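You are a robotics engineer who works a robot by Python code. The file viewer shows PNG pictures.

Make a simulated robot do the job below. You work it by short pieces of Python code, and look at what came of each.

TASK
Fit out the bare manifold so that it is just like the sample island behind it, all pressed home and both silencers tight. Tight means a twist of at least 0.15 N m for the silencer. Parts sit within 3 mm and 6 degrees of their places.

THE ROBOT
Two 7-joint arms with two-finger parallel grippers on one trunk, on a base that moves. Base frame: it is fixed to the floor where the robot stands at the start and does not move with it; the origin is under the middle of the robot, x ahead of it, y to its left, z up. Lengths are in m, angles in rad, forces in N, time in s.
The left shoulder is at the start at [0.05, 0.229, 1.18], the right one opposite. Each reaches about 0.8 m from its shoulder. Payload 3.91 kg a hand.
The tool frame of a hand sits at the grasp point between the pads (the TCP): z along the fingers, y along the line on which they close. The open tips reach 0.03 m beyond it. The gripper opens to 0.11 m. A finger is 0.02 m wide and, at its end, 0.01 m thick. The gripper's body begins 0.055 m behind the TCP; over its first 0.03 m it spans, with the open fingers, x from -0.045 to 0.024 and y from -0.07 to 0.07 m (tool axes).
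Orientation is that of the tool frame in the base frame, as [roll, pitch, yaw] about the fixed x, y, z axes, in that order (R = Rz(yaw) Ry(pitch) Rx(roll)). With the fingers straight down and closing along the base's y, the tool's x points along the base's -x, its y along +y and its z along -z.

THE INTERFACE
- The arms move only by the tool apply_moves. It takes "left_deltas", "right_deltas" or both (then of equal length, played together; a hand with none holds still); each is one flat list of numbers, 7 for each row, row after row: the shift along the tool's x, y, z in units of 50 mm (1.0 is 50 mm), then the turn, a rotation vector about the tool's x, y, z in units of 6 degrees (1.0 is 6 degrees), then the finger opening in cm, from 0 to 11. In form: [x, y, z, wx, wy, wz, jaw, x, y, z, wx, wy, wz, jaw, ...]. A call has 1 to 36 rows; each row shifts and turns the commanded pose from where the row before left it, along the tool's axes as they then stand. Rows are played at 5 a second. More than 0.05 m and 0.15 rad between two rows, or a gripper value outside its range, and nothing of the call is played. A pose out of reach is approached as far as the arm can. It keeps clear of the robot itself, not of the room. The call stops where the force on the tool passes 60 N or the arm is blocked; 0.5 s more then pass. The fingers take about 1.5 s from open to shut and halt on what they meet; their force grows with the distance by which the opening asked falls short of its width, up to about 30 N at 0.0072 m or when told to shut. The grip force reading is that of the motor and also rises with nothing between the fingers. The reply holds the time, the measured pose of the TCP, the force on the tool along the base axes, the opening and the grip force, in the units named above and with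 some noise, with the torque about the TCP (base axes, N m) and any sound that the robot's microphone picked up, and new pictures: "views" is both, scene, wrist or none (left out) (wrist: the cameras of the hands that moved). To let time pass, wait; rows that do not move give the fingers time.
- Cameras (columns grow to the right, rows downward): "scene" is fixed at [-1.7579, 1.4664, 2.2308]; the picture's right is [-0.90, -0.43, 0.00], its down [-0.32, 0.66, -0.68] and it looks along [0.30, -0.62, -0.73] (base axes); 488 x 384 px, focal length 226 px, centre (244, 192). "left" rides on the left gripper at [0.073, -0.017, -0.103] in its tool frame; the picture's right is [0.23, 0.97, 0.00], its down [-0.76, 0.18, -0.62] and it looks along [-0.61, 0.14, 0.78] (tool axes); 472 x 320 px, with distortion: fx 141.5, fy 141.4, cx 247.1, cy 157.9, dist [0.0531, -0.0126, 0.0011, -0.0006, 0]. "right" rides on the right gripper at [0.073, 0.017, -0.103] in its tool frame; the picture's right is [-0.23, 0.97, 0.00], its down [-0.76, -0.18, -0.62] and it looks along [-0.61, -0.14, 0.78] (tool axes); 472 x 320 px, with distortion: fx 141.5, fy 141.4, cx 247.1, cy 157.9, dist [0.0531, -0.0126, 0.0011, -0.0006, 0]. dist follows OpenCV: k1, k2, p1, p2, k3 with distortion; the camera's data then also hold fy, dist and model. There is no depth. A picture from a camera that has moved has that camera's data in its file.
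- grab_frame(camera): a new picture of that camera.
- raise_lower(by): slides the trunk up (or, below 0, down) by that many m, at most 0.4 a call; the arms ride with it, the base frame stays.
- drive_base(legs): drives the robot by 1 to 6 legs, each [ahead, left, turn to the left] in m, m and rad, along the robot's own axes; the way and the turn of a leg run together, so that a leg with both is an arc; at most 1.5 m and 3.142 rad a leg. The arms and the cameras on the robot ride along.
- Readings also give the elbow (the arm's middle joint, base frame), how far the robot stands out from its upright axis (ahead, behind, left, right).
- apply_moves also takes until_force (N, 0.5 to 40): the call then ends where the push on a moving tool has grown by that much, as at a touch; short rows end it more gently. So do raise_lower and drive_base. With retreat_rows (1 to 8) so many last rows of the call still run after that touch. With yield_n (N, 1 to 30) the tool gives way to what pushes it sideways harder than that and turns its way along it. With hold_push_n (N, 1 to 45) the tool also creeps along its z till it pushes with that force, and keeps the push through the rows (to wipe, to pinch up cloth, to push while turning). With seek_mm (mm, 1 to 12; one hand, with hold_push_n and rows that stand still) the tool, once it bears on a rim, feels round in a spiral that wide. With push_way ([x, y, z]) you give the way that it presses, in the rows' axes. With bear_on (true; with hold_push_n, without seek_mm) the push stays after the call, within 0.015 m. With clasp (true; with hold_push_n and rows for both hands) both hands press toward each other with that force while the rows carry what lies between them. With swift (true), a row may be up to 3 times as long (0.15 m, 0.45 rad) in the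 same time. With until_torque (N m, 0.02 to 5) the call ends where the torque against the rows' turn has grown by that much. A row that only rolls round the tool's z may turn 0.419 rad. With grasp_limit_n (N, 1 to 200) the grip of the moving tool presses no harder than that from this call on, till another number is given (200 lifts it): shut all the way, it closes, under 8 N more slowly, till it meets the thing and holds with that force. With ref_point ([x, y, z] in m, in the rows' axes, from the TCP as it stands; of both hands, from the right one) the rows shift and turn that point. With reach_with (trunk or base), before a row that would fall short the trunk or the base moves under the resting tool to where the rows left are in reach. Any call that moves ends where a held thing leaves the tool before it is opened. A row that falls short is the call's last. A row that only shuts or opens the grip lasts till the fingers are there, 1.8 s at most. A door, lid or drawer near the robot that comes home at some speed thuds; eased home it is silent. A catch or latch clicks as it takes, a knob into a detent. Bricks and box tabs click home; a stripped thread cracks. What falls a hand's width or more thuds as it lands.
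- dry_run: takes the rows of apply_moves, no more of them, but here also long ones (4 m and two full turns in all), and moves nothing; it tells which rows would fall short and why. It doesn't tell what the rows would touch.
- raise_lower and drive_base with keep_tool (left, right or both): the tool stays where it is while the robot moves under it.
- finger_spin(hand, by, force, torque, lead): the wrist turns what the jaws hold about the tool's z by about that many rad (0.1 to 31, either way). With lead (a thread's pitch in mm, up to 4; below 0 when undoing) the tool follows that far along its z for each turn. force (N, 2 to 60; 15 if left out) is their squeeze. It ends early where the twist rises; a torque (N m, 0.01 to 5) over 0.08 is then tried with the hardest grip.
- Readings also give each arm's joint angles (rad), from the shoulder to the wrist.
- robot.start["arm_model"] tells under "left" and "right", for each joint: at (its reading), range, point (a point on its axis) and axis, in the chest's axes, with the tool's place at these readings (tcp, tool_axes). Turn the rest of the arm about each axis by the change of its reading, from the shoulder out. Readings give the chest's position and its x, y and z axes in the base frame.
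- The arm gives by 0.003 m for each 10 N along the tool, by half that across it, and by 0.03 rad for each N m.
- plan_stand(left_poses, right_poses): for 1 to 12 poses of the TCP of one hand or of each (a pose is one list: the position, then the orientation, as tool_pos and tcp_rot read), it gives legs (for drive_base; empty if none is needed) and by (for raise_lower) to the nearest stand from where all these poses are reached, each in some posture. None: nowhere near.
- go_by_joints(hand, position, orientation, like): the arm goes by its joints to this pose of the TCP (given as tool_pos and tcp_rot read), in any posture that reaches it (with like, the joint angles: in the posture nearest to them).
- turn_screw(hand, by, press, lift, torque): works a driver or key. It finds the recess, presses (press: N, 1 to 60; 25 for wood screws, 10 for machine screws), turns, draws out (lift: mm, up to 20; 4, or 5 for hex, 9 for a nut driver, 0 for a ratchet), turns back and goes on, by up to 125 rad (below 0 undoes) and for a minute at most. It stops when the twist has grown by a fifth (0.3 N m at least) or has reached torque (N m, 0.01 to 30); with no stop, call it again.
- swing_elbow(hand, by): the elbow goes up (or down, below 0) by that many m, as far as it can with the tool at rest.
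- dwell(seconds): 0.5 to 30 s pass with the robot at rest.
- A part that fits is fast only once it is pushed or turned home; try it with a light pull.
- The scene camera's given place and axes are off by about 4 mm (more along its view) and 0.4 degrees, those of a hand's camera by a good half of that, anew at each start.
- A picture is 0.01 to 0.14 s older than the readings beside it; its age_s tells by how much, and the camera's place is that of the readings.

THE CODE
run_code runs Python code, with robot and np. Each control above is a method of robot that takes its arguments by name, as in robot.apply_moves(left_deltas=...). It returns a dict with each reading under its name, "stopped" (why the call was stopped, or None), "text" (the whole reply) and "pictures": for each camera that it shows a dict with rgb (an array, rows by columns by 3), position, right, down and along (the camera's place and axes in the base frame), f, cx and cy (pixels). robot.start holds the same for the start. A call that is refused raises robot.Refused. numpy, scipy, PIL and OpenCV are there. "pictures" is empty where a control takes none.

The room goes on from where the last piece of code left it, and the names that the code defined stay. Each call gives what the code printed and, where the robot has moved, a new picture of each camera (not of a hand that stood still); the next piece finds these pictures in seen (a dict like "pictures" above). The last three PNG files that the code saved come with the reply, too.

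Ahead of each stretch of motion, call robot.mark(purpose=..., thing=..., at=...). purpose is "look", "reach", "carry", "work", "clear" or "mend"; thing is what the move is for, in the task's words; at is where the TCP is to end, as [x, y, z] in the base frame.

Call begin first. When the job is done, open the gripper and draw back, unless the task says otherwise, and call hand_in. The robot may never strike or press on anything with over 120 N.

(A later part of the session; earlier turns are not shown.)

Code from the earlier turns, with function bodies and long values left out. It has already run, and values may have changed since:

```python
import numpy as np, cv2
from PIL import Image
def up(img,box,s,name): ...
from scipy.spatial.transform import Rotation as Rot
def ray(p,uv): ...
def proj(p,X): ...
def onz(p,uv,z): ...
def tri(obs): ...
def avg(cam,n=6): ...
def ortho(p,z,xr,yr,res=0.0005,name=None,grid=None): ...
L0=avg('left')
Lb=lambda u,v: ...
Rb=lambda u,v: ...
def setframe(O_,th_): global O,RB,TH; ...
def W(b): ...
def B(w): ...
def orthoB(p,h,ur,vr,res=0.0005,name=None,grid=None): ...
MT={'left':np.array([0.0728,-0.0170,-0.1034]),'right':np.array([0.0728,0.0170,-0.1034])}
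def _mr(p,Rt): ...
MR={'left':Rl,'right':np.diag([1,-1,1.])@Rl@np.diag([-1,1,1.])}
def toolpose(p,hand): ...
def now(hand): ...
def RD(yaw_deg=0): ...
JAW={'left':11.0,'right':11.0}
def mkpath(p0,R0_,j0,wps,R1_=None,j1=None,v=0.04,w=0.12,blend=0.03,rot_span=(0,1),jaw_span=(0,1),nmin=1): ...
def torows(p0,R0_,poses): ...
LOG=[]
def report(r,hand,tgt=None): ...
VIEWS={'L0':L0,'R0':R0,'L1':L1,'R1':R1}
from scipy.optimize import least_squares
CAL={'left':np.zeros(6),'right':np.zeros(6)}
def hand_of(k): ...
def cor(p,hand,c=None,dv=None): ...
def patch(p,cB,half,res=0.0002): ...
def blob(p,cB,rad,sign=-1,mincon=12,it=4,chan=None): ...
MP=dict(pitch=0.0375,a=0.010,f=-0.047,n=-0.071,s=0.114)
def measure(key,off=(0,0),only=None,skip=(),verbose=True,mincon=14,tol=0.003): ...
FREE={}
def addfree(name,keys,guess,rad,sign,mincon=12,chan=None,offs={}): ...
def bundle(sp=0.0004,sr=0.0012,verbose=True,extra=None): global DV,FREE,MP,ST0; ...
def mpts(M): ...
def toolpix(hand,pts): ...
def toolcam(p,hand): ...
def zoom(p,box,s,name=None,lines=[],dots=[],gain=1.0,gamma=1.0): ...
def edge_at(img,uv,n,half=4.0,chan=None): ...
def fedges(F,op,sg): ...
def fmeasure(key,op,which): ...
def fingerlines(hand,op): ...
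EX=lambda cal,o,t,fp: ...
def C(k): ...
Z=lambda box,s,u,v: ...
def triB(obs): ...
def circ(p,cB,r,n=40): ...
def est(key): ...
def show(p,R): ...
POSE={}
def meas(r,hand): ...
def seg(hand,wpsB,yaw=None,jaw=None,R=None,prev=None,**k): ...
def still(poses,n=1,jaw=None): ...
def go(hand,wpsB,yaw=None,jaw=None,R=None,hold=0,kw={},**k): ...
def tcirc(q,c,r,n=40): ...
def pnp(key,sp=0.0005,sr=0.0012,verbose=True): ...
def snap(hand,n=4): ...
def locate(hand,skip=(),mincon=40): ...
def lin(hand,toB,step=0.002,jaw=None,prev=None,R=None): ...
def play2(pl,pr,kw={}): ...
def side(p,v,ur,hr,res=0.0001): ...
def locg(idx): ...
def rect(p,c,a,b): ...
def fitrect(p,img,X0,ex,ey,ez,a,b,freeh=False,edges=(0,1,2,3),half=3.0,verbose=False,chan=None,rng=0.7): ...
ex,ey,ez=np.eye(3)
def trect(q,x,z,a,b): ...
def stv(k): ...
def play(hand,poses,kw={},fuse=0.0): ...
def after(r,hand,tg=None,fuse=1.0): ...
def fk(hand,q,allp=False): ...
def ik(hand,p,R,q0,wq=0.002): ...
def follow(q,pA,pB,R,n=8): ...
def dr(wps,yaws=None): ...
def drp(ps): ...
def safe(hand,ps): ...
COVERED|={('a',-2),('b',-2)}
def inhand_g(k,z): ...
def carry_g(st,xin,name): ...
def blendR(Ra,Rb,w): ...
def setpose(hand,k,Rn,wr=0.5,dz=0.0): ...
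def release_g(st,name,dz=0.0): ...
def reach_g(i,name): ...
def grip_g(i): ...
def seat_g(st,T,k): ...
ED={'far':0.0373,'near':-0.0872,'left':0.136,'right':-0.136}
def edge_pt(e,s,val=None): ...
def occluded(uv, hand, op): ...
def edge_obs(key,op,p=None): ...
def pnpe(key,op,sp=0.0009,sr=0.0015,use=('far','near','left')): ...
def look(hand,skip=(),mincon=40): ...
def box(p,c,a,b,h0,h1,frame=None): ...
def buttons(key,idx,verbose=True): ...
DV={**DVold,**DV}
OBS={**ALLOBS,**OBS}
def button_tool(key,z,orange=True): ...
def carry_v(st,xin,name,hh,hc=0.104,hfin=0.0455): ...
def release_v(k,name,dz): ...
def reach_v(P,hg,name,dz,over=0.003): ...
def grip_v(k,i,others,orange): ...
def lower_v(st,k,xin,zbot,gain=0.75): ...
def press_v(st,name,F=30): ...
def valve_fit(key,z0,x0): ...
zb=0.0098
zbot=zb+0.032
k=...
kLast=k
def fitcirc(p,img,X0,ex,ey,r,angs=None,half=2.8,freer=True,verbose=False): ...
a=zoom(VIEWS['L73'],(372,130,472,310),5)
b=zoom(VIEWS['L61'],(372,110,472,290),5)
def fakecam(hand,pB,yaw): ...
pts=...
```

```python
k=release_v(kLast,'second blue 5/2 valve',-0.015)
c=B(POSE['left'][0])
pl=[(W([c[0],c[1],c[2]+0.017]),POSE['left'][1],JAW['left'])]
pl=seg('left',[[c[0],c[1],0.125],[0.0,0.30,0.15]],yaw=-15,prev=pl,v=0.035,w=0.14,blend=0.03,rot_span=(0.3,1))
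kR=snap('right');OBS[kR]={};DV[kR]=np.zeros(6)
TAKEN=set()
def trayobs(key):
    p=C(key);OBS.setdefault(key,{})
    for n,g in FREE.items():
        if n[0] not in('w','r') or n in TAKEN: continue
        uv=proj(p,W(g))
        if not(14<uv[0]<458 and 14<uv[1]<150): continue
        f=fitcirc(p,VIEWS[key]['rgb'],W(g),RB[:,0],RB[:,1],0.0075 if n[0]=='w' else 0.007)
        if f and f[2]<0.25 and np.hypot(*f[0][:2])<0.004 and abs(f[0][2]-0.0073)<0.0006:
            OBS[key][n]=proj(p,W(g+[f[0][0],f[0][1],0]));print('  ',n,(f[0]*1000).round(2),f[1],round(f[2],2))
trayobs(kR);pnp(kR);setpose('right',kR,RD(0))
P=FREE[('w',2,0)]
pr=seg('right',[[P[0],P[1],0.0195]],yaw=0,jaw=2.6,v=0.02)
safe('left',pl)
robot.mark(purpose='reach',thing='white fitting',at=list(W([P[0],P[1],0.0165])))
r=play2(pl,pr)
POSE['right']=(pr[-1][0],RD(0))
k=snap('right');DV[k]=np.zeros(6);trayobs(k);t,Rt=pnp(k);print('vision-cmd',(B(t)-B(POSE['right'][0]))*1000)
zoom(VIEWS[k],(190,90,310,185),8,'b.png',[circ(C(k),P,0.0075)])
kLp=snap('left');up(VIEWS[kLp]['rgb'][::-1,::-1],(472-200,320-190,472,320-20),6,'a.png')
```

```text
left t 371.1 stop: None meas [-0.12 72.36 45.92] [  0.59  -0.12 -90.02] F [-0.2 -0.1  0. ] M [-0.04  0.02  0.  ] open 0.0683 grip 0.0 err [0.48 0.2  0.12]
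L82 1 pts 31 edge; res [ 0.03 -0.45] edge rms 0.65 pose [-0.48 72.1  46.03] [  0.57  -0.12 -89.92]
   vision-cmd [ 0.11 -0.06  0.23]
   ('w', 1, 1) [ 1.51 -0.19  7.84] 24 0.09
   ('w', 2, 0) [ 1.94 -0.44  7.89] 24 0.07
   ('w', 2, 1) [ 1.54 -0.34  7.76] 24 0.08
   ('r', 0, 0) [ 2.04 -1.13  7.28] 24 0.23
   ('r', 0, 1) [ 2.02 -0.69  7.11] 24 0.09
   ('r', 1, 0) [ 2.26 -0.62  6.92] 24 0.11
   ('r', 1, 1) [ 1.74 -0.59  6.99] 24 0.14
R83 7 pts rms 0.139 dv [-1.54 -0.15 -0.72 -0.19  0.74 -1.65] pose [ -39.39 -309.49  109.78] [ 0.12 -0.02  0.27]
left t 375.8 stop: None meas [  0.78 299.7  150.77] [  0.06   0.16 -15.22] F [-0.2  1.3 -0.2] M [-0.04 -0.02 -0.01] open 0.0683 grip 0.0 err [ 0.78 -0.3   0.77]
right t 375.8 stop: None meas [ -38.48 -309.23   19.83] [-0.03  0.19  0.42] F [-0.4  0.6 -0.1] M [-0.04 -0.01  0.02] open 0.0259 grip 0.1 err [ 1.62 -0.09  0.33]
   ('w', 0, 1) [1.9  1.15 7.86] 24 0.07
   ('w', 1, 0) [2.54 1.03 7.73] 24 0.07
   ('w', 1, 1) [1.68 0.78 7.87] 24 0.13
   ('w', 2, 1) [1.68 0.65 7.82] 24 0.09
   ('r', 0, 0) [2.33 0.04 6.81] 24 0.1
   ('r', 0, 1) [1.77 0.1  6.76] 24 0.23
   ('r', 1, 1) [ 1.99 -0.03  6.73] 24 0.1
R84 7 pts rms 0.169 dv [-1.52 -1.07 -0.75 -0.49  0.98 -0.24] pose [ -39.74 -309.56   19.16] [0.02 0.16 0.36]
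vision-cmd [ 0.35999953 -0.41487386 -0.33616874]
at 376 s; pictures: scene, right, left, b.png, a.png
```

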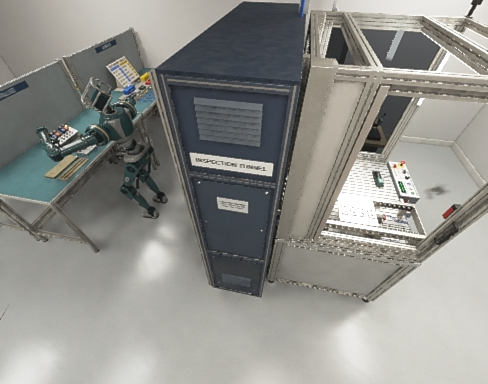

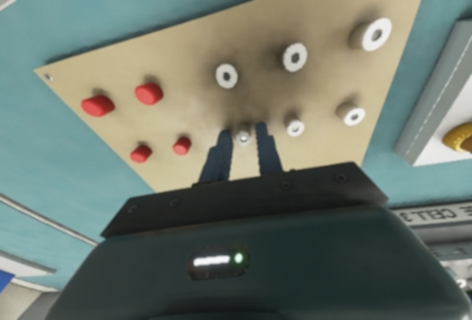

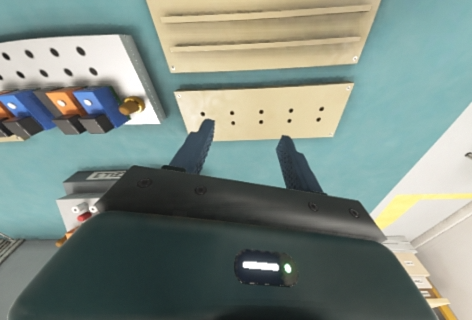

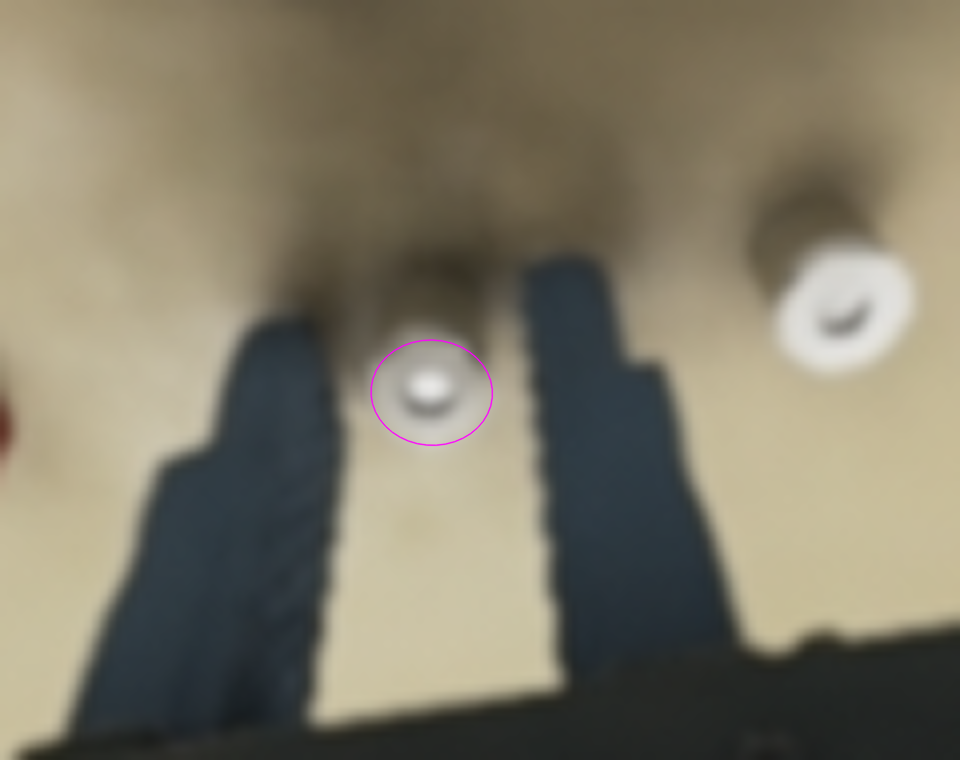

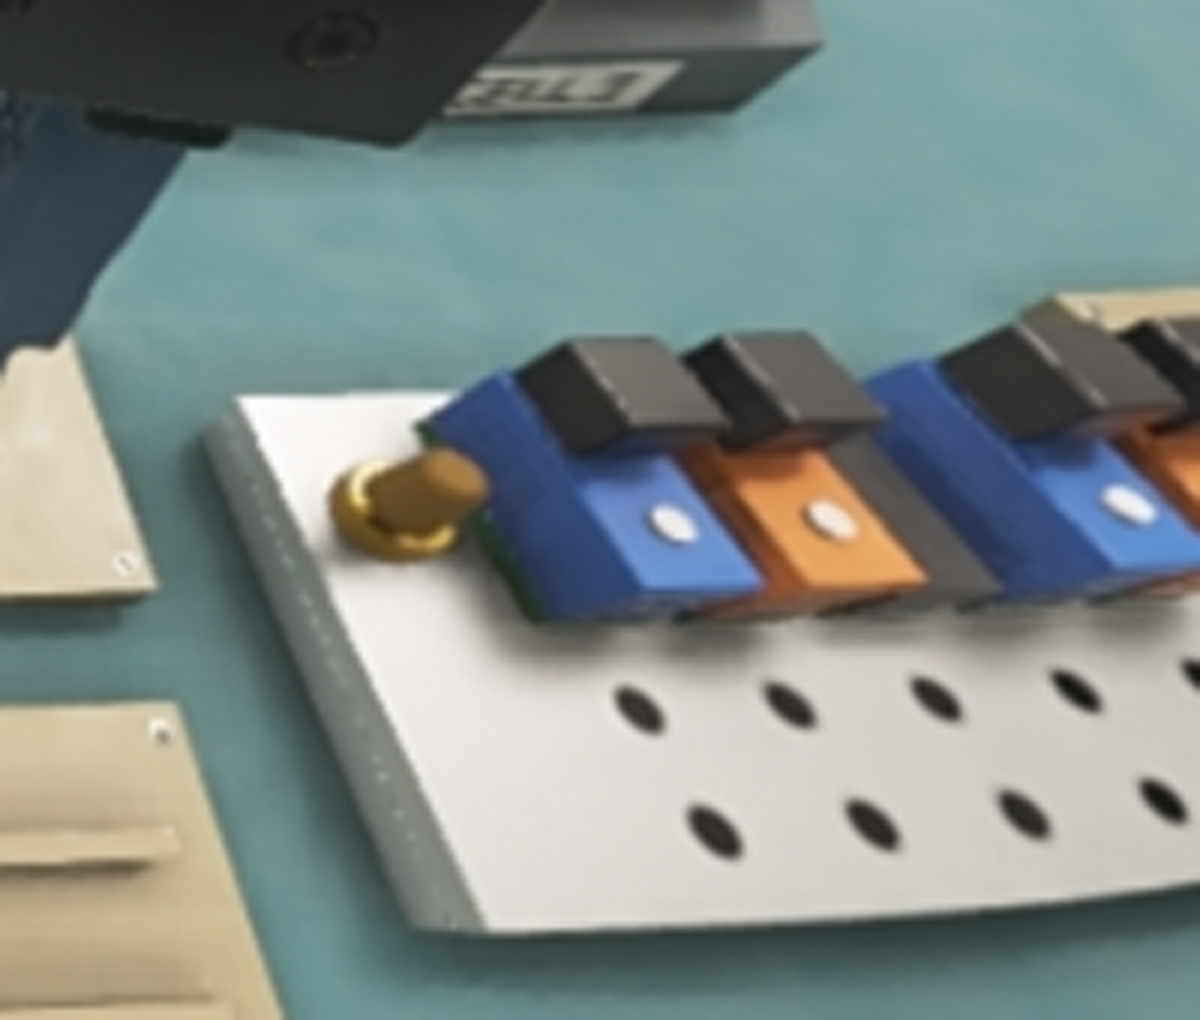

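```python
def trayobs(key,verbose=False,skip=()):
    p=C(key);OBS.setdefault(key,{})
    for n,g in FREE.items():
        if n[0] not in('w','r') or n in TAKEN or n in skip: continue
        uv=proj(p,W(g))
        if not(14<uv[0]<458 and 14<uv[1]<160): continue
        r0=0.00785 if n[0]=='w' else 0.0069
        f=fitcirc(p,VIEWS[key]['rgb'],W(g),RB[:,0],RB[:,1],r0)
        if f and f[2]<0.2 and np.hypot(*f[0][:2])<0.005 and abs(f[0][2]-r0)<0.00045:
            OBS[key][n]=proj(p,W(g+[f[0][0],f[0][1],0]))
            if verbose: print('  ',key,n,(f[0]*1000).round(2),f[1],round(f[2],2))
TV=['R2','R3','R4','R13','R16','R21','R83','R84']
for kk in TV:
    DV.setdefault(kk,np.zeros(6));OBS[kk]={n:v for n,v in OBS.get(kk,{}).items() if n[0] not in('w','r','t','h')};trayobs(kk)
def traybundle(TV):
    fn=[n for n in FREE if n[0] in('w','r')];mp=mpts(MP)
    def res(x):
        dv=x[:6*len(TV)].reshape(-1,6);xy=x[6*len(TV):-2].reshape(-1,2);hw,hr=x[-2:]
        pts=dict(mp);pts.update({n:np.r_[a,hw if n[0]=='w' else hr] for n,a in zip(fn,xy)});out=[]
        for kk,d in zip(TV,dv):
            ns=[n for n in OBS[kk] if n in pts]
            if ns: out.append(((proj(cor(VIEWS[kk],'right',dv=d),W(np.array([pts[n] for n in ns])))-np.array([OBS[kk][n] for n in ns]))/0.12).ravel())
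            out+=[d[:3]/0.0008,d[3:]/0.0012]
        return np.concatenate(out)
    s=least_squares(res,np.r_[np.concatenate([DV[kk] for kk in TV]),np.concatenate([FREE[n][:2] for n in fn]),-0.0005,-0.0035],x_scale=1e-3,loss='soft_l1')
    for i,kk in enumerate(TV): DV[kk]=s.x[6*i:6*i+6];print(kk,len(OBS[kk]),(DV[kk]*1000).round(2))
    for n,a in zip(fn,s.x[6*len(TV):-2].reshape(-1,2)): FREE[n]=np.r_[a,s.x[-2] if n[0]=='w' else s.x[-1]];print(n,(FREE[n]*1000).round(2))
    print('rms',np.sqrt(np.mean(s.fun**2)))
traybundle(TV)
setpose('right',k,RD(0));print(show(*est(k)))
def grip_f(n):
    P=FREE[n];c=B(POSE['right'][0]);T=c[:2]+0.7*(P[:2]-c[:2])
    ps=seg('right',[[T[0],T[1],0.0168]],yaw=0,jaw=2.2,nmin=2)
    ps=still(ps,1,jaw=2.0)
    r=play('right',still(ps,1,jaw=0.0))
    TAKEN.add(n)
    k=snap('right');DV[k]=np.zeros(6);trayobs(k);t,Rt=pnp(k,sp=0.001)
    X=Rt.T@(W(P)-t);print('part top in tool by map',(X*1000).round(2))
    POSE['right']=((POSE['right'][0]+t)/2,POSE['right'][1])
    return k,X
k,X=grip_f(('w',2,0))
q=toolcam(VIEWS[k],'right')
print(fitcirc(q,VIEWS[k]['rgb'],X,ex,ey,0.00785,verbose=True))
zoom(VIEWS[k],(210,105,280,165),12,'b.png',[tcirc(q,X,0.00785)])
```

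```text
R2 17 [-0.48 -0.09  0.02 -0.55  0.43  0.1 ]
R3 5 [-1.86  0.8   1.22 -0.28  0.06  1.2 ]
R4 2 [-1.85 -0.31 -0.26  0.06  0.    0.52]
R13 0 [-0.  0. -0. -0. -0. -0.]
R16 17 [-0.74 -1.61  0.07 -0.6   0.12 -1.05]
R21 13 [ 0.78  0.01 -0.34  0.15 -0.09  1.04]
R83 9 [-1.07  0.4  -0.81  0.56  0.25 -0.84]
R84 7 [-1.06 -0.41 -0.3  -0.09  0.44  0.52]
('w', 0, 0) [ -39.66 -209.31    0.24]
('w', 0, 1) [ -94.27 -209.33    0.24]
('w', 1, 0) [ -39.59 -258.99    0.24]
('w', 1, 1) [ -94.24 -259.09    0.24]
('w', 2, 0) [ -39.51 -308.91    0.24]
('w', 2, 1) [ -94.23 -308.68    0.24]
('r', 0, 0) [ -39.45 -378.46   -2.74]
('r', 0, 1) [ -93.87 -378.53   -2.74]
('r', 1, 0) [ -39.29 -427.88   -2.74]
('r', 1, 1) [ -94.04 -427.83   -2.74]
rms 0.7195076840706424
(array([ -39.14, -309.02,   19.61]), array([0.04, 0.13, 0.4 ]))
right t 377.1 stop: None meas [ -39.71 -310.43   16.96] [-0.02  0.23 -0.1 ] F [-0.7  0.7  1.1] M [ 0.01  0.01 -0.03] open 0.0146 grip 30.3 err [-0.31 -1.49  0.16]
R86 7 pts rms 0.085 dv [-0.11  1.21  0.19  0.44  0.63  1.03] pose [ -39.08 -308.96   17.15] [ 0.02  0.27 -0.11]
part top in tool by map [ 0.36  0.04 16.91]
[-0.   0.4  0.9 -1.  -0.5  0.1  0.  -0.1  0.6  1.5 -1.4 -1.3 -1.4 -1.5
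  1.2  0.8  0.  -0.3  0.3 -0.4 -0.1]
(array([ 0.00206491, -0.00075491,  0.00739798]), 20, np.float64(0.5533182462948382))
at 377 s; pictures: scene, right, b.png
```

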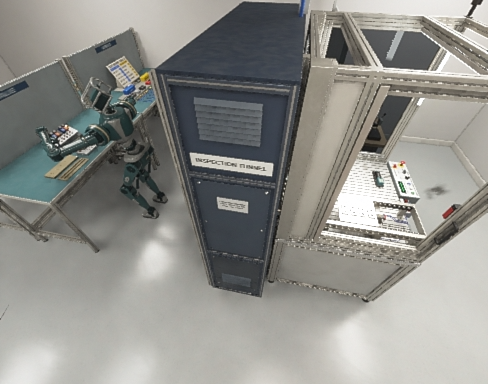

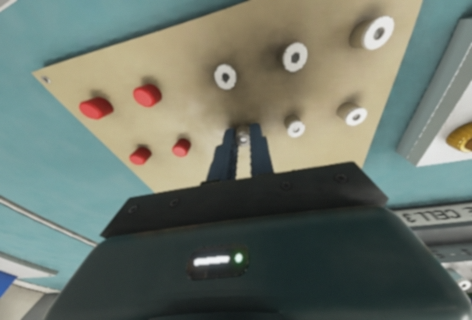

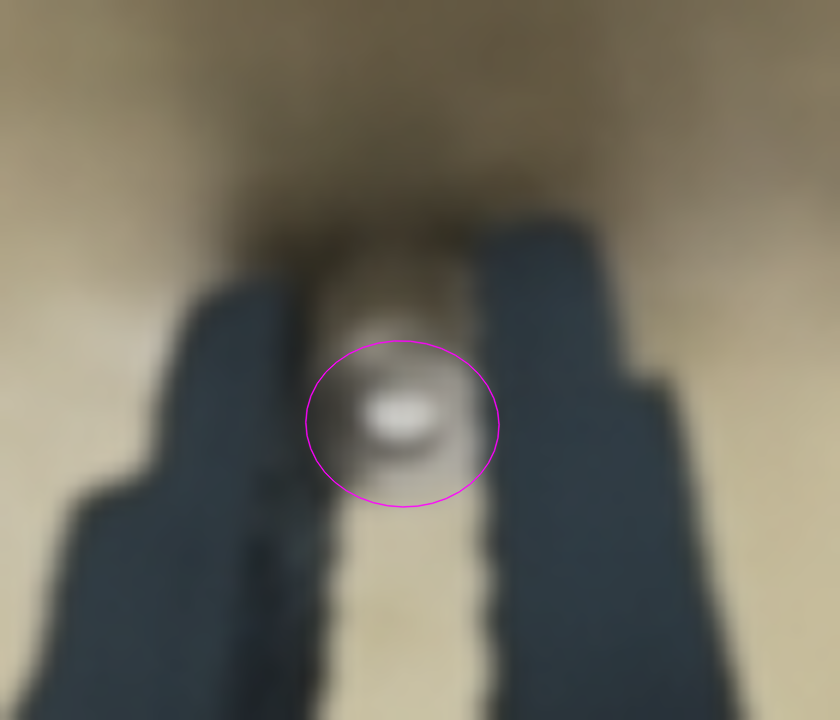

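```python
def port(row,st): return np.array([MP[row],stv(st)])
def look_r(skip=()):
    key=snap('right')
    measure(key,skip=set(skip)|COVERED,verbose=False,mincon=40)
    pnp(key,verbose=False);t,Rt=pnpe(key,0.015,use=('near','left','right'));print('   vision-cmd',((B(t)-B(POSE['right'][0]))*1000).round(2))
    return key
def carry_f(row,st,X,name,hh=0.052):
    T=list(port(row,st)+[X[0],0])
    robot.mark(purpose='carry',thing=name,at=list(W(T+[0.034])))
    c=B(POSE['right'][0])
    ps=seg('right',[[c[0],c[1],c[2]+0.016]],v=0.015,nmin=2)
    ps=seg('right',[[c[0],c[1],0.078],T+[0.078],T+[hh]],yaw=0,v=0.042,blend=0.025,prev=ps)
    r=play('right',safe('right',still(ps,3)))
    return look_r(skip=[(row,st)])
k=carry_f('f',2,X,'white fitting')
q=toolcam(VIEWS[k],'right')
zoom(VIEWS[k],(180,60,310,175),8,'b.png',[tcirc(q,X,0.00785),circ(C(k),[*port('f',2),0],0.0047)])
Lx=avg('left',6);pl_=cor(Lx,'left');t,Rt=est(k)
uv=proj(pl_,np.array([t+Rt@np.array([X[0],0,z]) for z in(0.017,0.034,0.039,0.044,0.049)]));c=uv[2].astype(int);bx=(max(0,c[0]-40),max(0,c[1]-35),c[0]+40,c[1]+35)
Image.fromarray(np.hstack([zoom(Lx,bx,9),zoom(Lx,bx,9,dots=uv)])).save('a.png')
```

```text
right t 381.4 stop: None meas [-47.75  72.83  50.47] [ 0.02  0.17 -0.11] F [-0.6 -0.7 -0.1] M [-0.03  0.02  0.01] open 0.0146 grip 30.0 err [-1.24 -1.06 -1.53]
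R87 5 pts 47 edge; res [-0.06 -0.25 -0.16 -0.33  0.04 -0.32 -0.05 -0.34 -0.08 -0.32] edge rms 0.17 pose [-47.59  73.12  51.61] [ 0.06  0.16 -0.11]
   vision-cmd [-1.08 -0.77 -0.39]
at 381 s; pictures: scene, right, b.png, a.png
```

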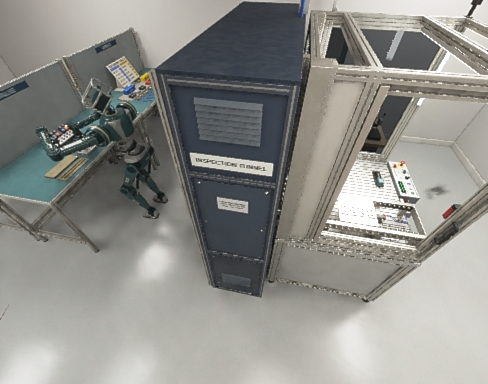

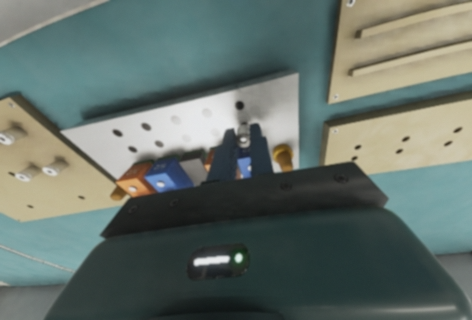

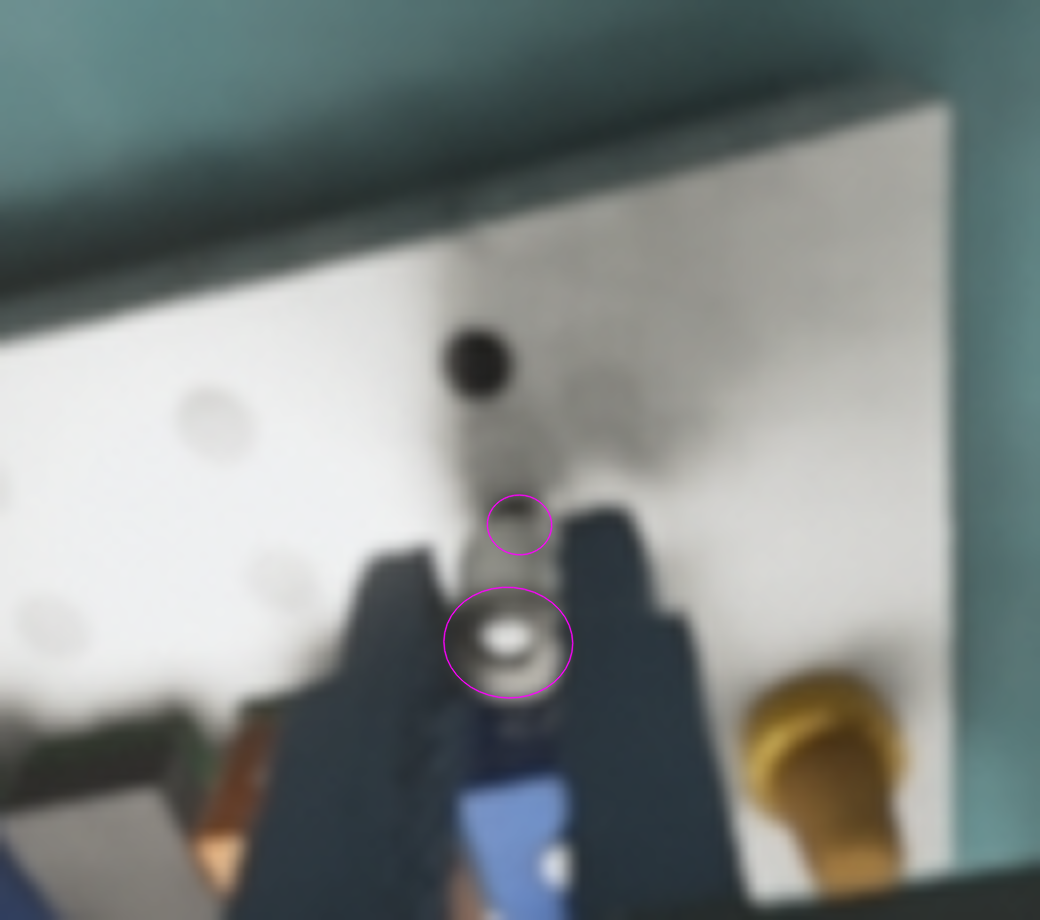

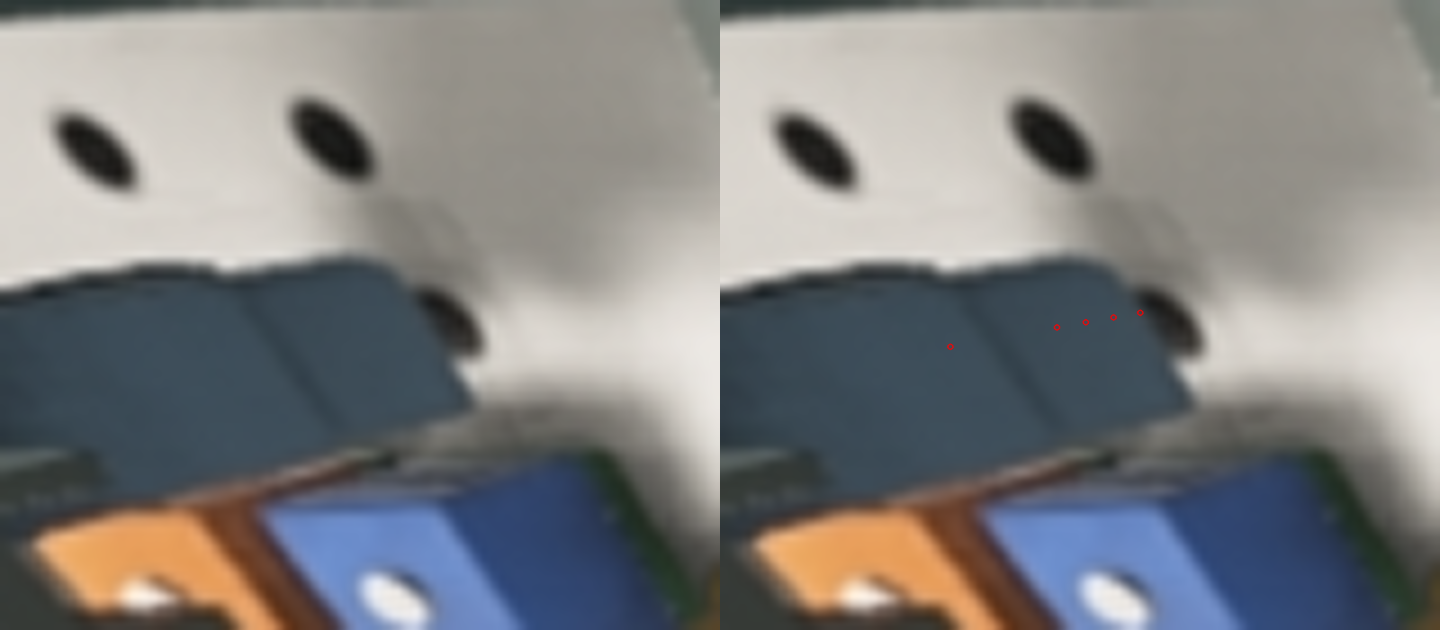

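```python
ED['near']=-0.08675;ED['left']=0.1352
def look_r(skip=(),key=None):
    key=key or snap('right')
    measure(key,skip=set(skip)|COVERED,verbose=False,mincon=22)
    pnp(key,verbose=False);t,Rt=pnpe(key,0.015,use=('near','left','right'));print('   vision-cmd',((B(t)-B(POSE['right'][0]))*1000).round(2))
    return key
k=look_r([('f',2)],k)
def lower_f(row,st,k,X,gain=0.75,hend=0.033,F=6):
    setpose('right',k,RD(0));t,Rt=est(k)
    tip=B(t+Rt@np.array([X[0],0,0.042]));c=B(t)
    d=port(row,st)-tip[:2];T=list(c[:2]+gain*d);print('   correct by',(d*1000).round(2))
    ps=seg('right',[T+[c[2]-0.002]],yaw=0,nmin=2)
    ps=lin('right',T+[hend],0.002,prev=ps)
    r=play('right',ps,kw=dict(until_force=F))
    k=look_r([(row,st)]);setpose('right',k,RD(0));t,Rt=est(k)
    print('   top at',(B(t+Rt@X)*1000).round(2),'tip off',((B(t+Rt@np.array([X[0],0,0.042]))[:2]-port(row,st))*1000).round(2))
    return k
k=lower_f('f',2,k,X)
```

```text
R87 5 pts 47 edge; res [-0.02 -0.05 -0.11 -0.1   0.06 -0.11 -0.01 -0.09 -0.11 -0.02] edge rms 0.15 pose [-47.87  73.23  51.55] [ 0.06  0.15 -0.11]
   vision-cmd [-1.36 -0.67 -0.45]
   correct by [1.47 0.62]
right t 383.9 stop: None meas [-45.91  73.5   36.08] [ 0.4  -0.17 -0.15] F [-0.8  1.3  5.8] M [ 0.06  0.08 -0.04] open 0.0146 grip 29.9 err [ 0.85 -0.2   3.08]
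    ['heard: snap']
R88 5 pts 45 edge; res [-0.03 -0.06 -0.09 -0.08  0.05 -0.1  -0.   -0.09 -0.11 -0.09] edge rms 0.14 pose [-46.85  73.91  36.18] [ 0.46 -0.2  -0.06]
   vision-cmd [-0.09  0.21  3.18]
   top at [-47.15  74.08  19.27] tip off [-0.2   0.35]
at 384 s; pictures: scene, right
```

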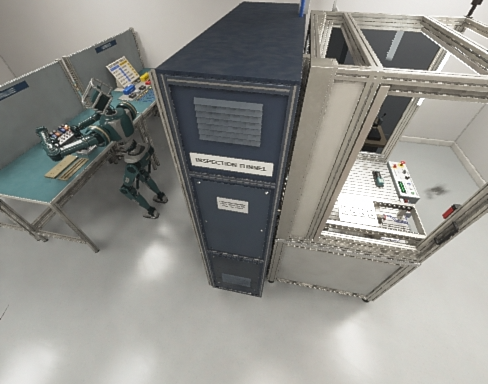

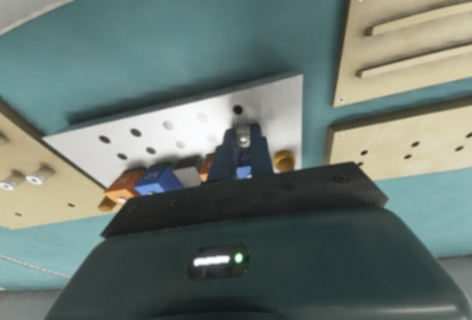

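```python
robot.mark(purpose='work',thing='white fitting',at=list(W([*port('f',2),0.035])))
POSE['right']=(POSE['right'][0]-[0,0,0.003],POSE['right'][1])
r=play('right',still([(*POSE['right'],0.0)],4),kw=dict(hold_push_n=20))
k=look_r([('f',2)]);t,Rt=est(k);print('   top at',(B(t+Rt@X)*1000).round(2))
q=toolcam(VIEWS[k],'right')
a=zoom(VIEWS[k],(210,105,280,165),10,None,[tcirc(q,X,0.00785)]);b=zoom(VIEWS['R87'],(210,105,280,165),10,None,[tcirc(q,X,0.00785)])
Image.fromarray(np.hstack([a,b])).save('b.png')
```

```text
right t 385.1 stop: None meas [-46.38  73.33  36.01] [ 0.21 -0.54 -0.13] F [-2.  -2.9 19.5] M [-0.07  0.07 -0.01] open 0.0146 grip 30.1 err [ 0.48 -0.58  2.82]
R89 5 pts 45 edge; res [-0.04 -0.05 -0.05 -0.08  0.04 -0.08  0.01 -0.08 -0.09 -0.05] edge rms 0.13 pose [-46.88  74.02  36.03] [ 0.28 -0.44 -0.06]
   vision-cmd [-0.51  0.69  0.03]
   top at [-47.11  74.14  19.12]
at 385 s; pictures: scene, b.png
```

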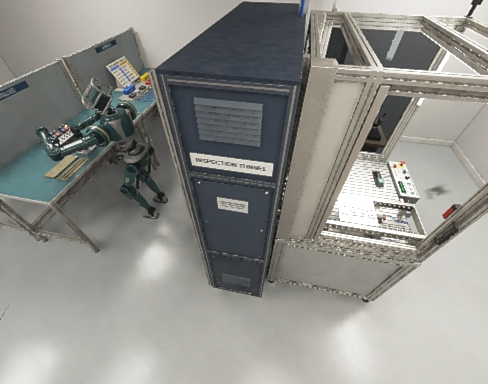

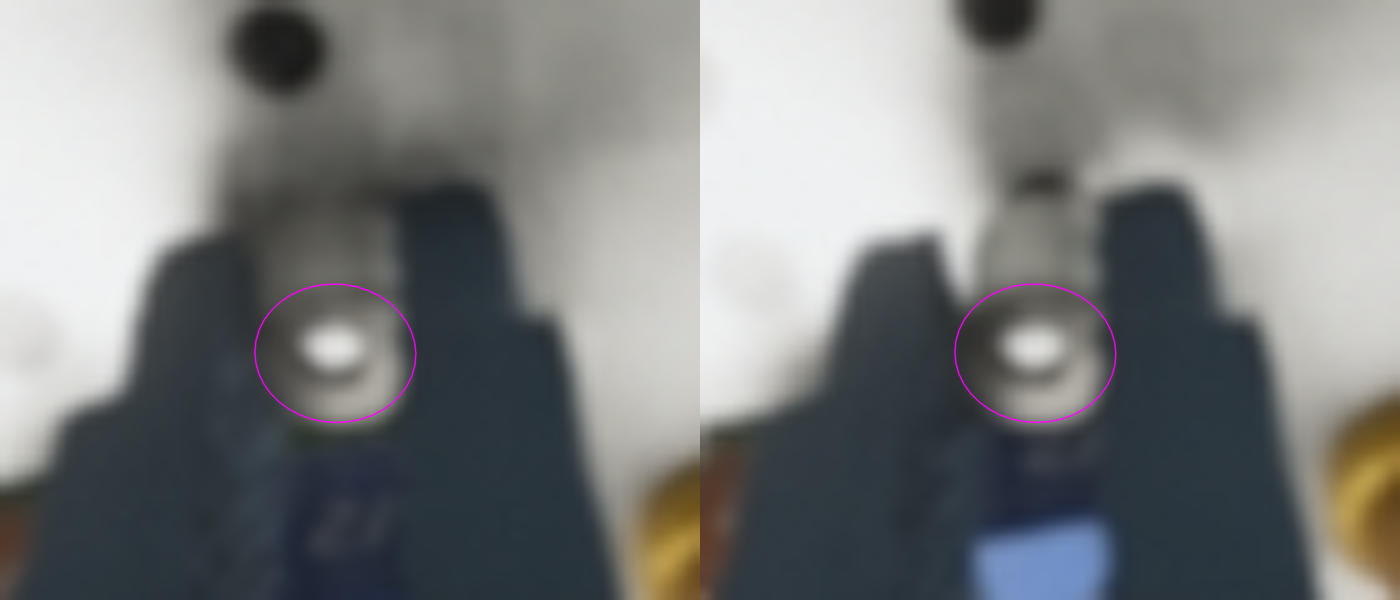

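```python
def release_f(row,st,k,name,dz=0.0):
    setpose('right',k,RD(0),wr=0.3)
    robot.mark(purpose='clear',thing=name,at=list(POSE['right'][0]))
    r=play('right',[(*POSE['right'],2.4)])
    COVERED.add((row,st))
    k=look_r();setpose('right',k,RD(0),wr=0.3,dz=dz);return k
def reach_f(n,name,dz=0.0,over=0.003):
    P=FREE[n];c=B(POSE['right'][0])
    robot.mark(purpose='reach',thing=name,at=list(W([P[0],P[1],0.0168])))
    ps=[(W([c[0],c[1],c[2]-dz+0.003]),POSE['right'][1],JAW['right'])]
    ps=seg('right',[[c[0],c[1],0.078],[P[0],P[1],0.078],[P[0],P[1],0.0168+over]],yaw=0,jaw=2.6,v=0.04,blend=0.022,prev=ps)
    r=play('right',safe('right',still(ps,2)))
    k=snap('right');DV[k]=np.zeros(6);trayobs(k);t,Rt=pnp(k,sp=0.001);print('   vision-cmd',((B(t)-B(POSE['right'][0]))*1000).round(2))
    setpose('right',k,RD(0));return k
k=release_f('f',2,k,'white fitting',-0.009)
zoom(VIEWS[k],(190,80,310,175),8,'a.png')
k=reach_f(('w',1,0),'white fitting',-0.009,over=0.004)
```

```text
right t 386.6 stop: None meas [-46.34  73.12  36.1 ] [ 0.29 -0.54 -0.11] F [ 0.4 -0.4 -0.4] M [ 0.02 -0.   -0.05] open 0.0235 grip 0.1 err [ 0.55 -0.9   0.07]
R90 5 pts 45 edge; res [-0.02 -0.05 -0.06 -0.07  0.02 -0.07  0.   -0.06 -0.05 -0.06] edge rms 0.12 pose [-46.86  73.87  36.11] [ 0.31 -0.44 -0.02]
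   vision-cmd [ 0.03 -0.14  0.08]
right t 390.4 stop: None meas [ -38.67 -258.38   19.65] [-0.36 -0.25  0.12] F [0.5 0.3 0.1] M [-0.   -0.01  0.04] open 0.0254 grip 0.0 err [ 0.92  0.61 -1.15]
R91 6 pts rms 0.147 dv [-0.59 -0.2  -0.26 -0.23 -0.45 -0.34] pose [ -38.51 -257.98   19.68] [-0.35 -0.24  0.02]
   vision-cmd [ 1.08  1.01 -1.12]
at 390 s; pictures: scene, right, a.png
```

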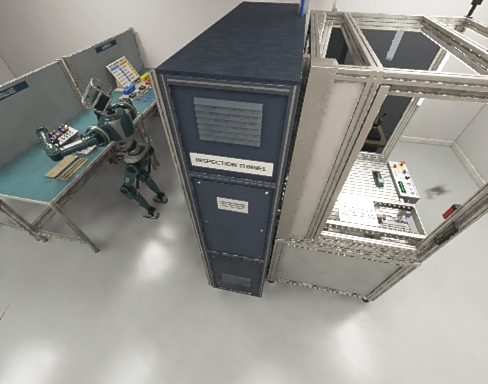

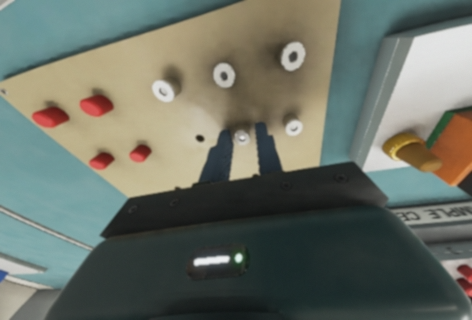

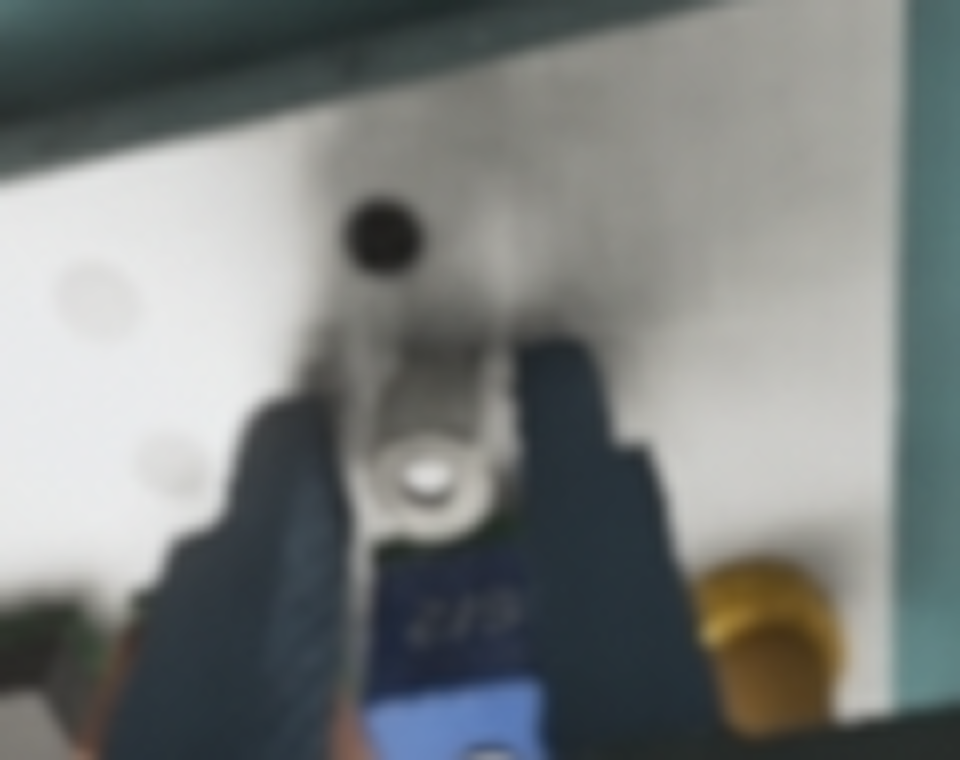

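```python
def grip_f(n):
    P=FREE[n];c=B(POSE['right'][0]);T=c[:2]+0.7*(P[:2]-c[:2])
    ps=seg('right',[[T[0],T[1],0.0168]],yaw=0,jaw=2.3,nmin=2)
    ps=still(ps,1,jaw=2.0)
    r=play('right',still(ps,1,jaw=0.0))
    assert 0.012<r['right_opening']<0.016
    TAKEN.add(n)
    k=snap('right');DV[k]=np.zeros(6);trayobs(k);t,Rt=pnp(k,sp=0.001)
    X=Rt.T@(W(P)-t);print('   part top in tool by map',(X*1000).round(2))
    POSE['right']=((POSE['right'][0]+t)/2,POSE['right'][1])
    return k,X
def snapped(): return 'snap' in LOG[-1]['text']
k,X=grip_f(('w',1,0));kg=k
k=carry_f('f',1,X,'white fitting');kh=k
q=toolcam(VIEWS[k],'right')
a=zoom(VIEWS[kh],(210,105,280,165),10,None,[tcirc(q,X,0.00785)]);b=zoom(VIEWS['R87'],(210,105,280,165),10,None,[tcirc(q,[0.00012,0,0.0169],0.00785)])
Image.fromarray(np.hstack([a,b])).save('b.png')
k=lower_f('f',1,k,X-[0.0002,0,0],hend=0.029,F=12)
print('snapped',snapped())
```

```text
right t 391.6 stop: None meas [ -39.06 -259.67   17.47] [-0.13  0.13  0.1 ] F [-0.  -0.8  0.9] M [0. 0. 0.] open 0.0144 grip 29.8 err [ 0.21 -0.98  0.67]
R92 5 pts rms 0.138 dv [ 0.04  0.05 -0.9  -0.27 -0.14 -1.56] pose [ -39.2  -258.67   17.49] [-0.12  0.07 -0.01]
   part top in tool by map [ 0.37 -0.28 17.24]
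right t 395.3 stop: None meas [-45.63  34.75  51.44] [-0.08  0.1   0.06] F [ 0.  -0.3  0.1] M [-0.03  0.01 -0.04] open 0.0144 grip 29.9 err [ 0.87 -2.2  -0.56]
R93 4 pts 49 edge; res [ 0.03 -0.11 -0.03 -0.03 -0.03  0.01 -0.08 -0.05] edge rms 0.14 pose [-46.93  35.08  51.74] [0.02 0.04 0.1 ]
   vision-cmd [-0.43 -1.87 -0.26]
   correct by [0.26 1.86]
right t 398.8 stop: stopped in row 13 (right hand): the force on the tool changed by as much as was asked; the commanded pose now lies on the row's line, as far along as the tool got meas [-45.97  36.38  36.05] [-0.1   0.18 -0.  ] F [ 0.5 -0.8  1.3] M [-0.    0.02 -0.01] open 0.0144 grip 29.9 err [ 0.76 -0.09  7.05]
    ['heard: snap', "stopped in row 13 (right hand): the force on the tool changed by as much as was asked; the commanded pose now lies on the row's line, as far along as the tool got"]
R94 4 pts 47 edge; res [ 0.02 -0.06  0.01 -0.03 -0.01  0.   -0.2  -0.06] edge rms 0.14 pose [-46.56  37.1   36.36] [-0.01  0.18  0.08]
   vision-cmd [-0.59  0.72  0.31]
   top at [-46.77  36.81  19.12] tip off [0.01 0.15]
snapped True
at 399 s; pictures: scene, right, b.png
```

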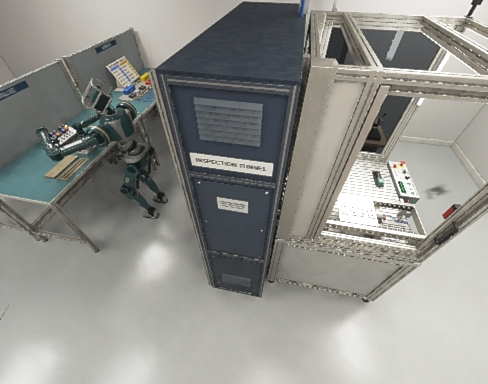

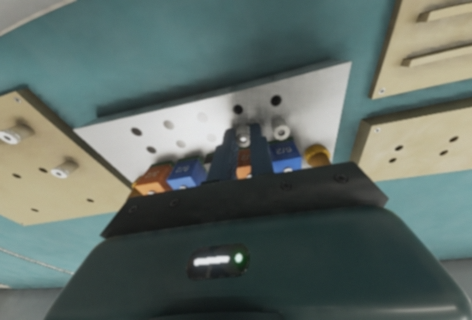

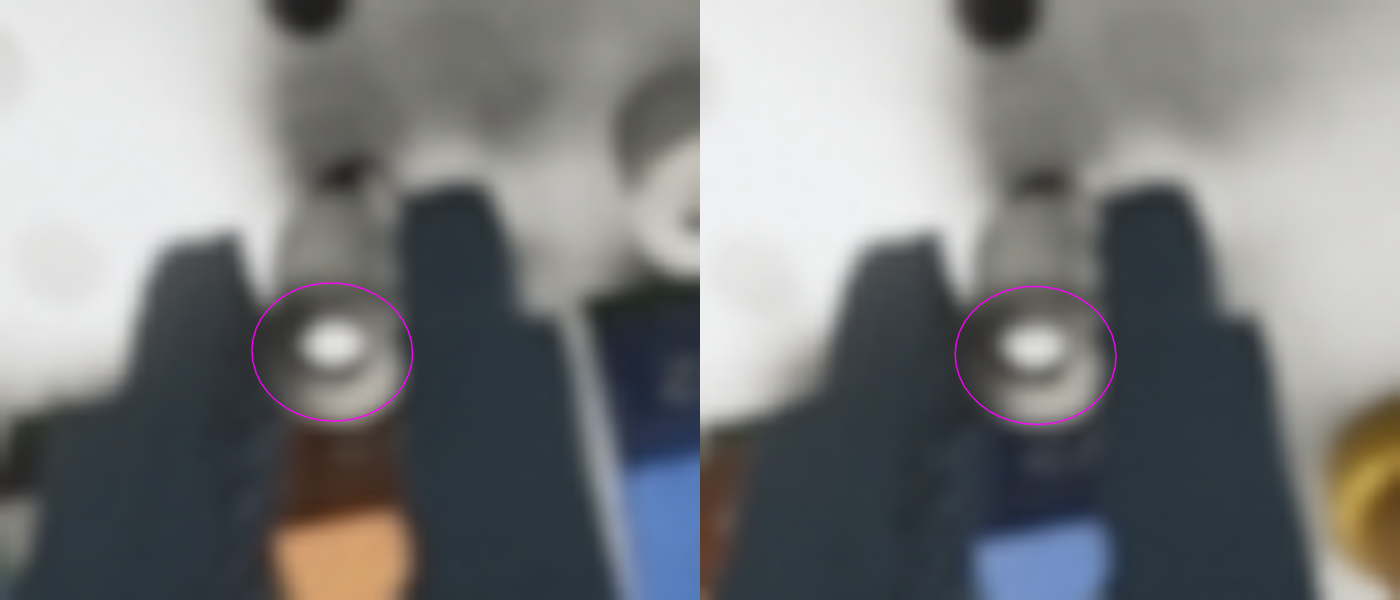

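```python
k=release_f('f',1,k,'white fitting')
for kk in ['R91','R92']:
    p=C(kk);P=FREE[('w',2,0)]
    for h in(-0.017,-0.018,-0.019): print(kk,h,((blob(p,[P[0],P[1],h],0.008,-1,30)[0]-P)*1000).round(2))
k=reach_f(('r',0,0),'red plug')
```

```text
right t 399.3 stop: None meas [-46.52  36.81  34.89] [-0.09  0.14  0.03] F [-0.2  0.4  0.1] M [-0.    0.03  0.01] open 0.0233 grip 0.1 err [ 0.03 -0.29 -1.47]
R95 4 pts 47 edge; res [ 0.02 -0.08 -0.03 -0.05 -0.   -0.1  -0.22 -0.03] edge rms 0.15 pose [-46.58  37.24  35.27] [-0.03  0.13  0.08]
   vision-cmd [-0.02  0.14 -1.09]
R91 -0.017 [ -0.8    0.6  -17.24]
R91 -0.018 [ -0.3    0.08 -18.24]
R91 -0.019 [  0.2   -0.43 -19.24]
R92 -0.017 [ -0.77   0.59 -17.24]
R92 -0.018 [ -0.27   0.07 -18.24]
R92 -0.019 [  0.24  -0.44 -19.24]
right t 403.8 stop: None meas [ -38.77 -379.56   19.44] [0.28 0.28 0.1 ] F [-0.2  0.6 -0.6] M [-0.01  0.02 -0.03] open 0.0252 grip 0.1 err [ 0.68 -1.09 -0.36]
R96 6 pts rms 0.131 dv [-0.49  2.55 -1.49  0.86 -0.8   1.32] pose [ -39.02 -377.22   18.24] [0.27 0.23 0.09]
   vision-cmd [ 0.42  1.24 -1.56]
at 404 s; pictures: scene, right
```

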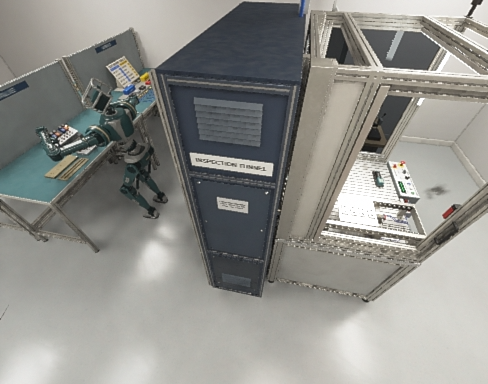

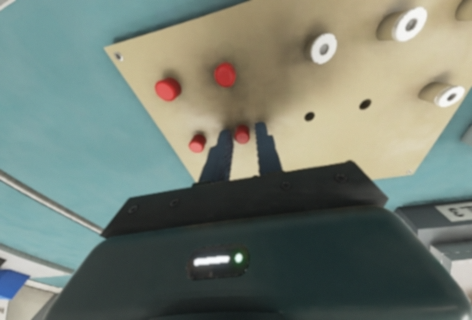

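```python
_trayobs=trayobs
def trayobs(key,verbose=False,skip=()):
    _trayobs(key,verbose,skip);p=C(key)
    for n in list(TAKEN):
        P=FREE[n];g=np.array([P[0],P[1],-0.0183]);uv=proj(p,W(g))
        if not(14<uv[0]<458 and 14<uv[1]) or occluded(uv,'right',0.02) or abs(uv[0]-243)<14 and uv[1]>110: continue
        b=blob(p,g,0.008,-1,50)
        if b and np.linalg.norm(b[0]-g)<0.005: FREE[('o',)+n]=g;OBS[key][('o',)+n]=b[1]
k,X=grip_f(('r',0,0));kg=k
q=toolcam(VIEWS[k],'right');print(fitcirc(q,VIEWS[k]['rgb'],X,ex,ey,0.0069,angs=list(range(140,221,10)),freer=False))
k=carry_f('f',0,X,'red plug');kh=k
a=zoom(VIEWS[kg],(210,105,280,165),10,None,[tcirc(q,X,0.0069)]);b=zoom(VIEWS[kh],(210,105,280,165),10,None,[tcirc(q,X,0.0069)])
Image.fromarray(np.hstack([a,b])).save('b.png')
k=lower_f('f',0,k,X-[0.0002,0,0],hend=0.028,F=12)
print('snapped',snapped())
```

```text
right t 405.1 stop: None meas [ -37.94 -379.32   18.13] [-0.11  0.18  0.18] F [0.8 0.2 1. ] M [ 0.01  0.05 -0.03] open 0.0143 grip 30.7 err [ 1.38 -1.23  1.33]
R97 5 pts rms 0.1 dv [-1.41  0.53 -0.7  -0.79 -0.63 -0.55] pose [ -38.79 -377.86   17.21] [-0.12  0.11  0.09]
   part top in tool by map [ 0.62 -0.56 19.95]
(array([0.00041896, 0.0010723 , 0.00690002]), 9, np.float64(0.024477702069783096))
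right t 409.4 stop: None meas [-45.95  -1.18  53.11] [-0.13  0.16  0.18] F [-0.  -0.8 -0.3] M [ 0.01  0.02 -0.01] open 0.0143 grip 30.1 err [ 0.3  -1.18  1.11]
R98 2 pts 52 edge; res [-0.02 -0.13 -0.17 -0.06] edge rms 0.26 pose [-47.29  -0.52  53.32] [-0.06  0.1   0.2 ]
   vision-cmd [-1.04 -0.52  1.32]
   correct by [0.91 0.56]
right t 412.9 stop: stopped in row 14 (right hand): the force on the tool changed by as much as was asked; the commanded pose now lies on the row's line, as far along as the tool got meas [-45.12  -0.53  36.  ] [-0.17  0.31  0.18] F [-2.4 -1.6  0.4] M [-0.    0.06  0.03] open 0.0143 grip 30.2 err [ 1.49 -0.44  8.  ]
    ['heard: snap', "stopped in row 14 (right hand): the force on the tool changed by as much as was asked; the commanded pose now lies on the row's line, as far along as the tool got"]
R99 5 pts 49 edge; res [ 0.17 -0.11  0.33  0.22 -0.02 -0.02 -0.13 -0.04 -0.21  0.03] edge rms 0.26 pose [-46.08   0.17  35.39] [0.01 0.24 0.24]
   vision-cmd [-0.96  0.7  -0.62]
   top at [-46.58  -0.39  15.43] tip off [0.19 0.17]
snapped True
at 413 s; pictures: scene, right, b.png
```

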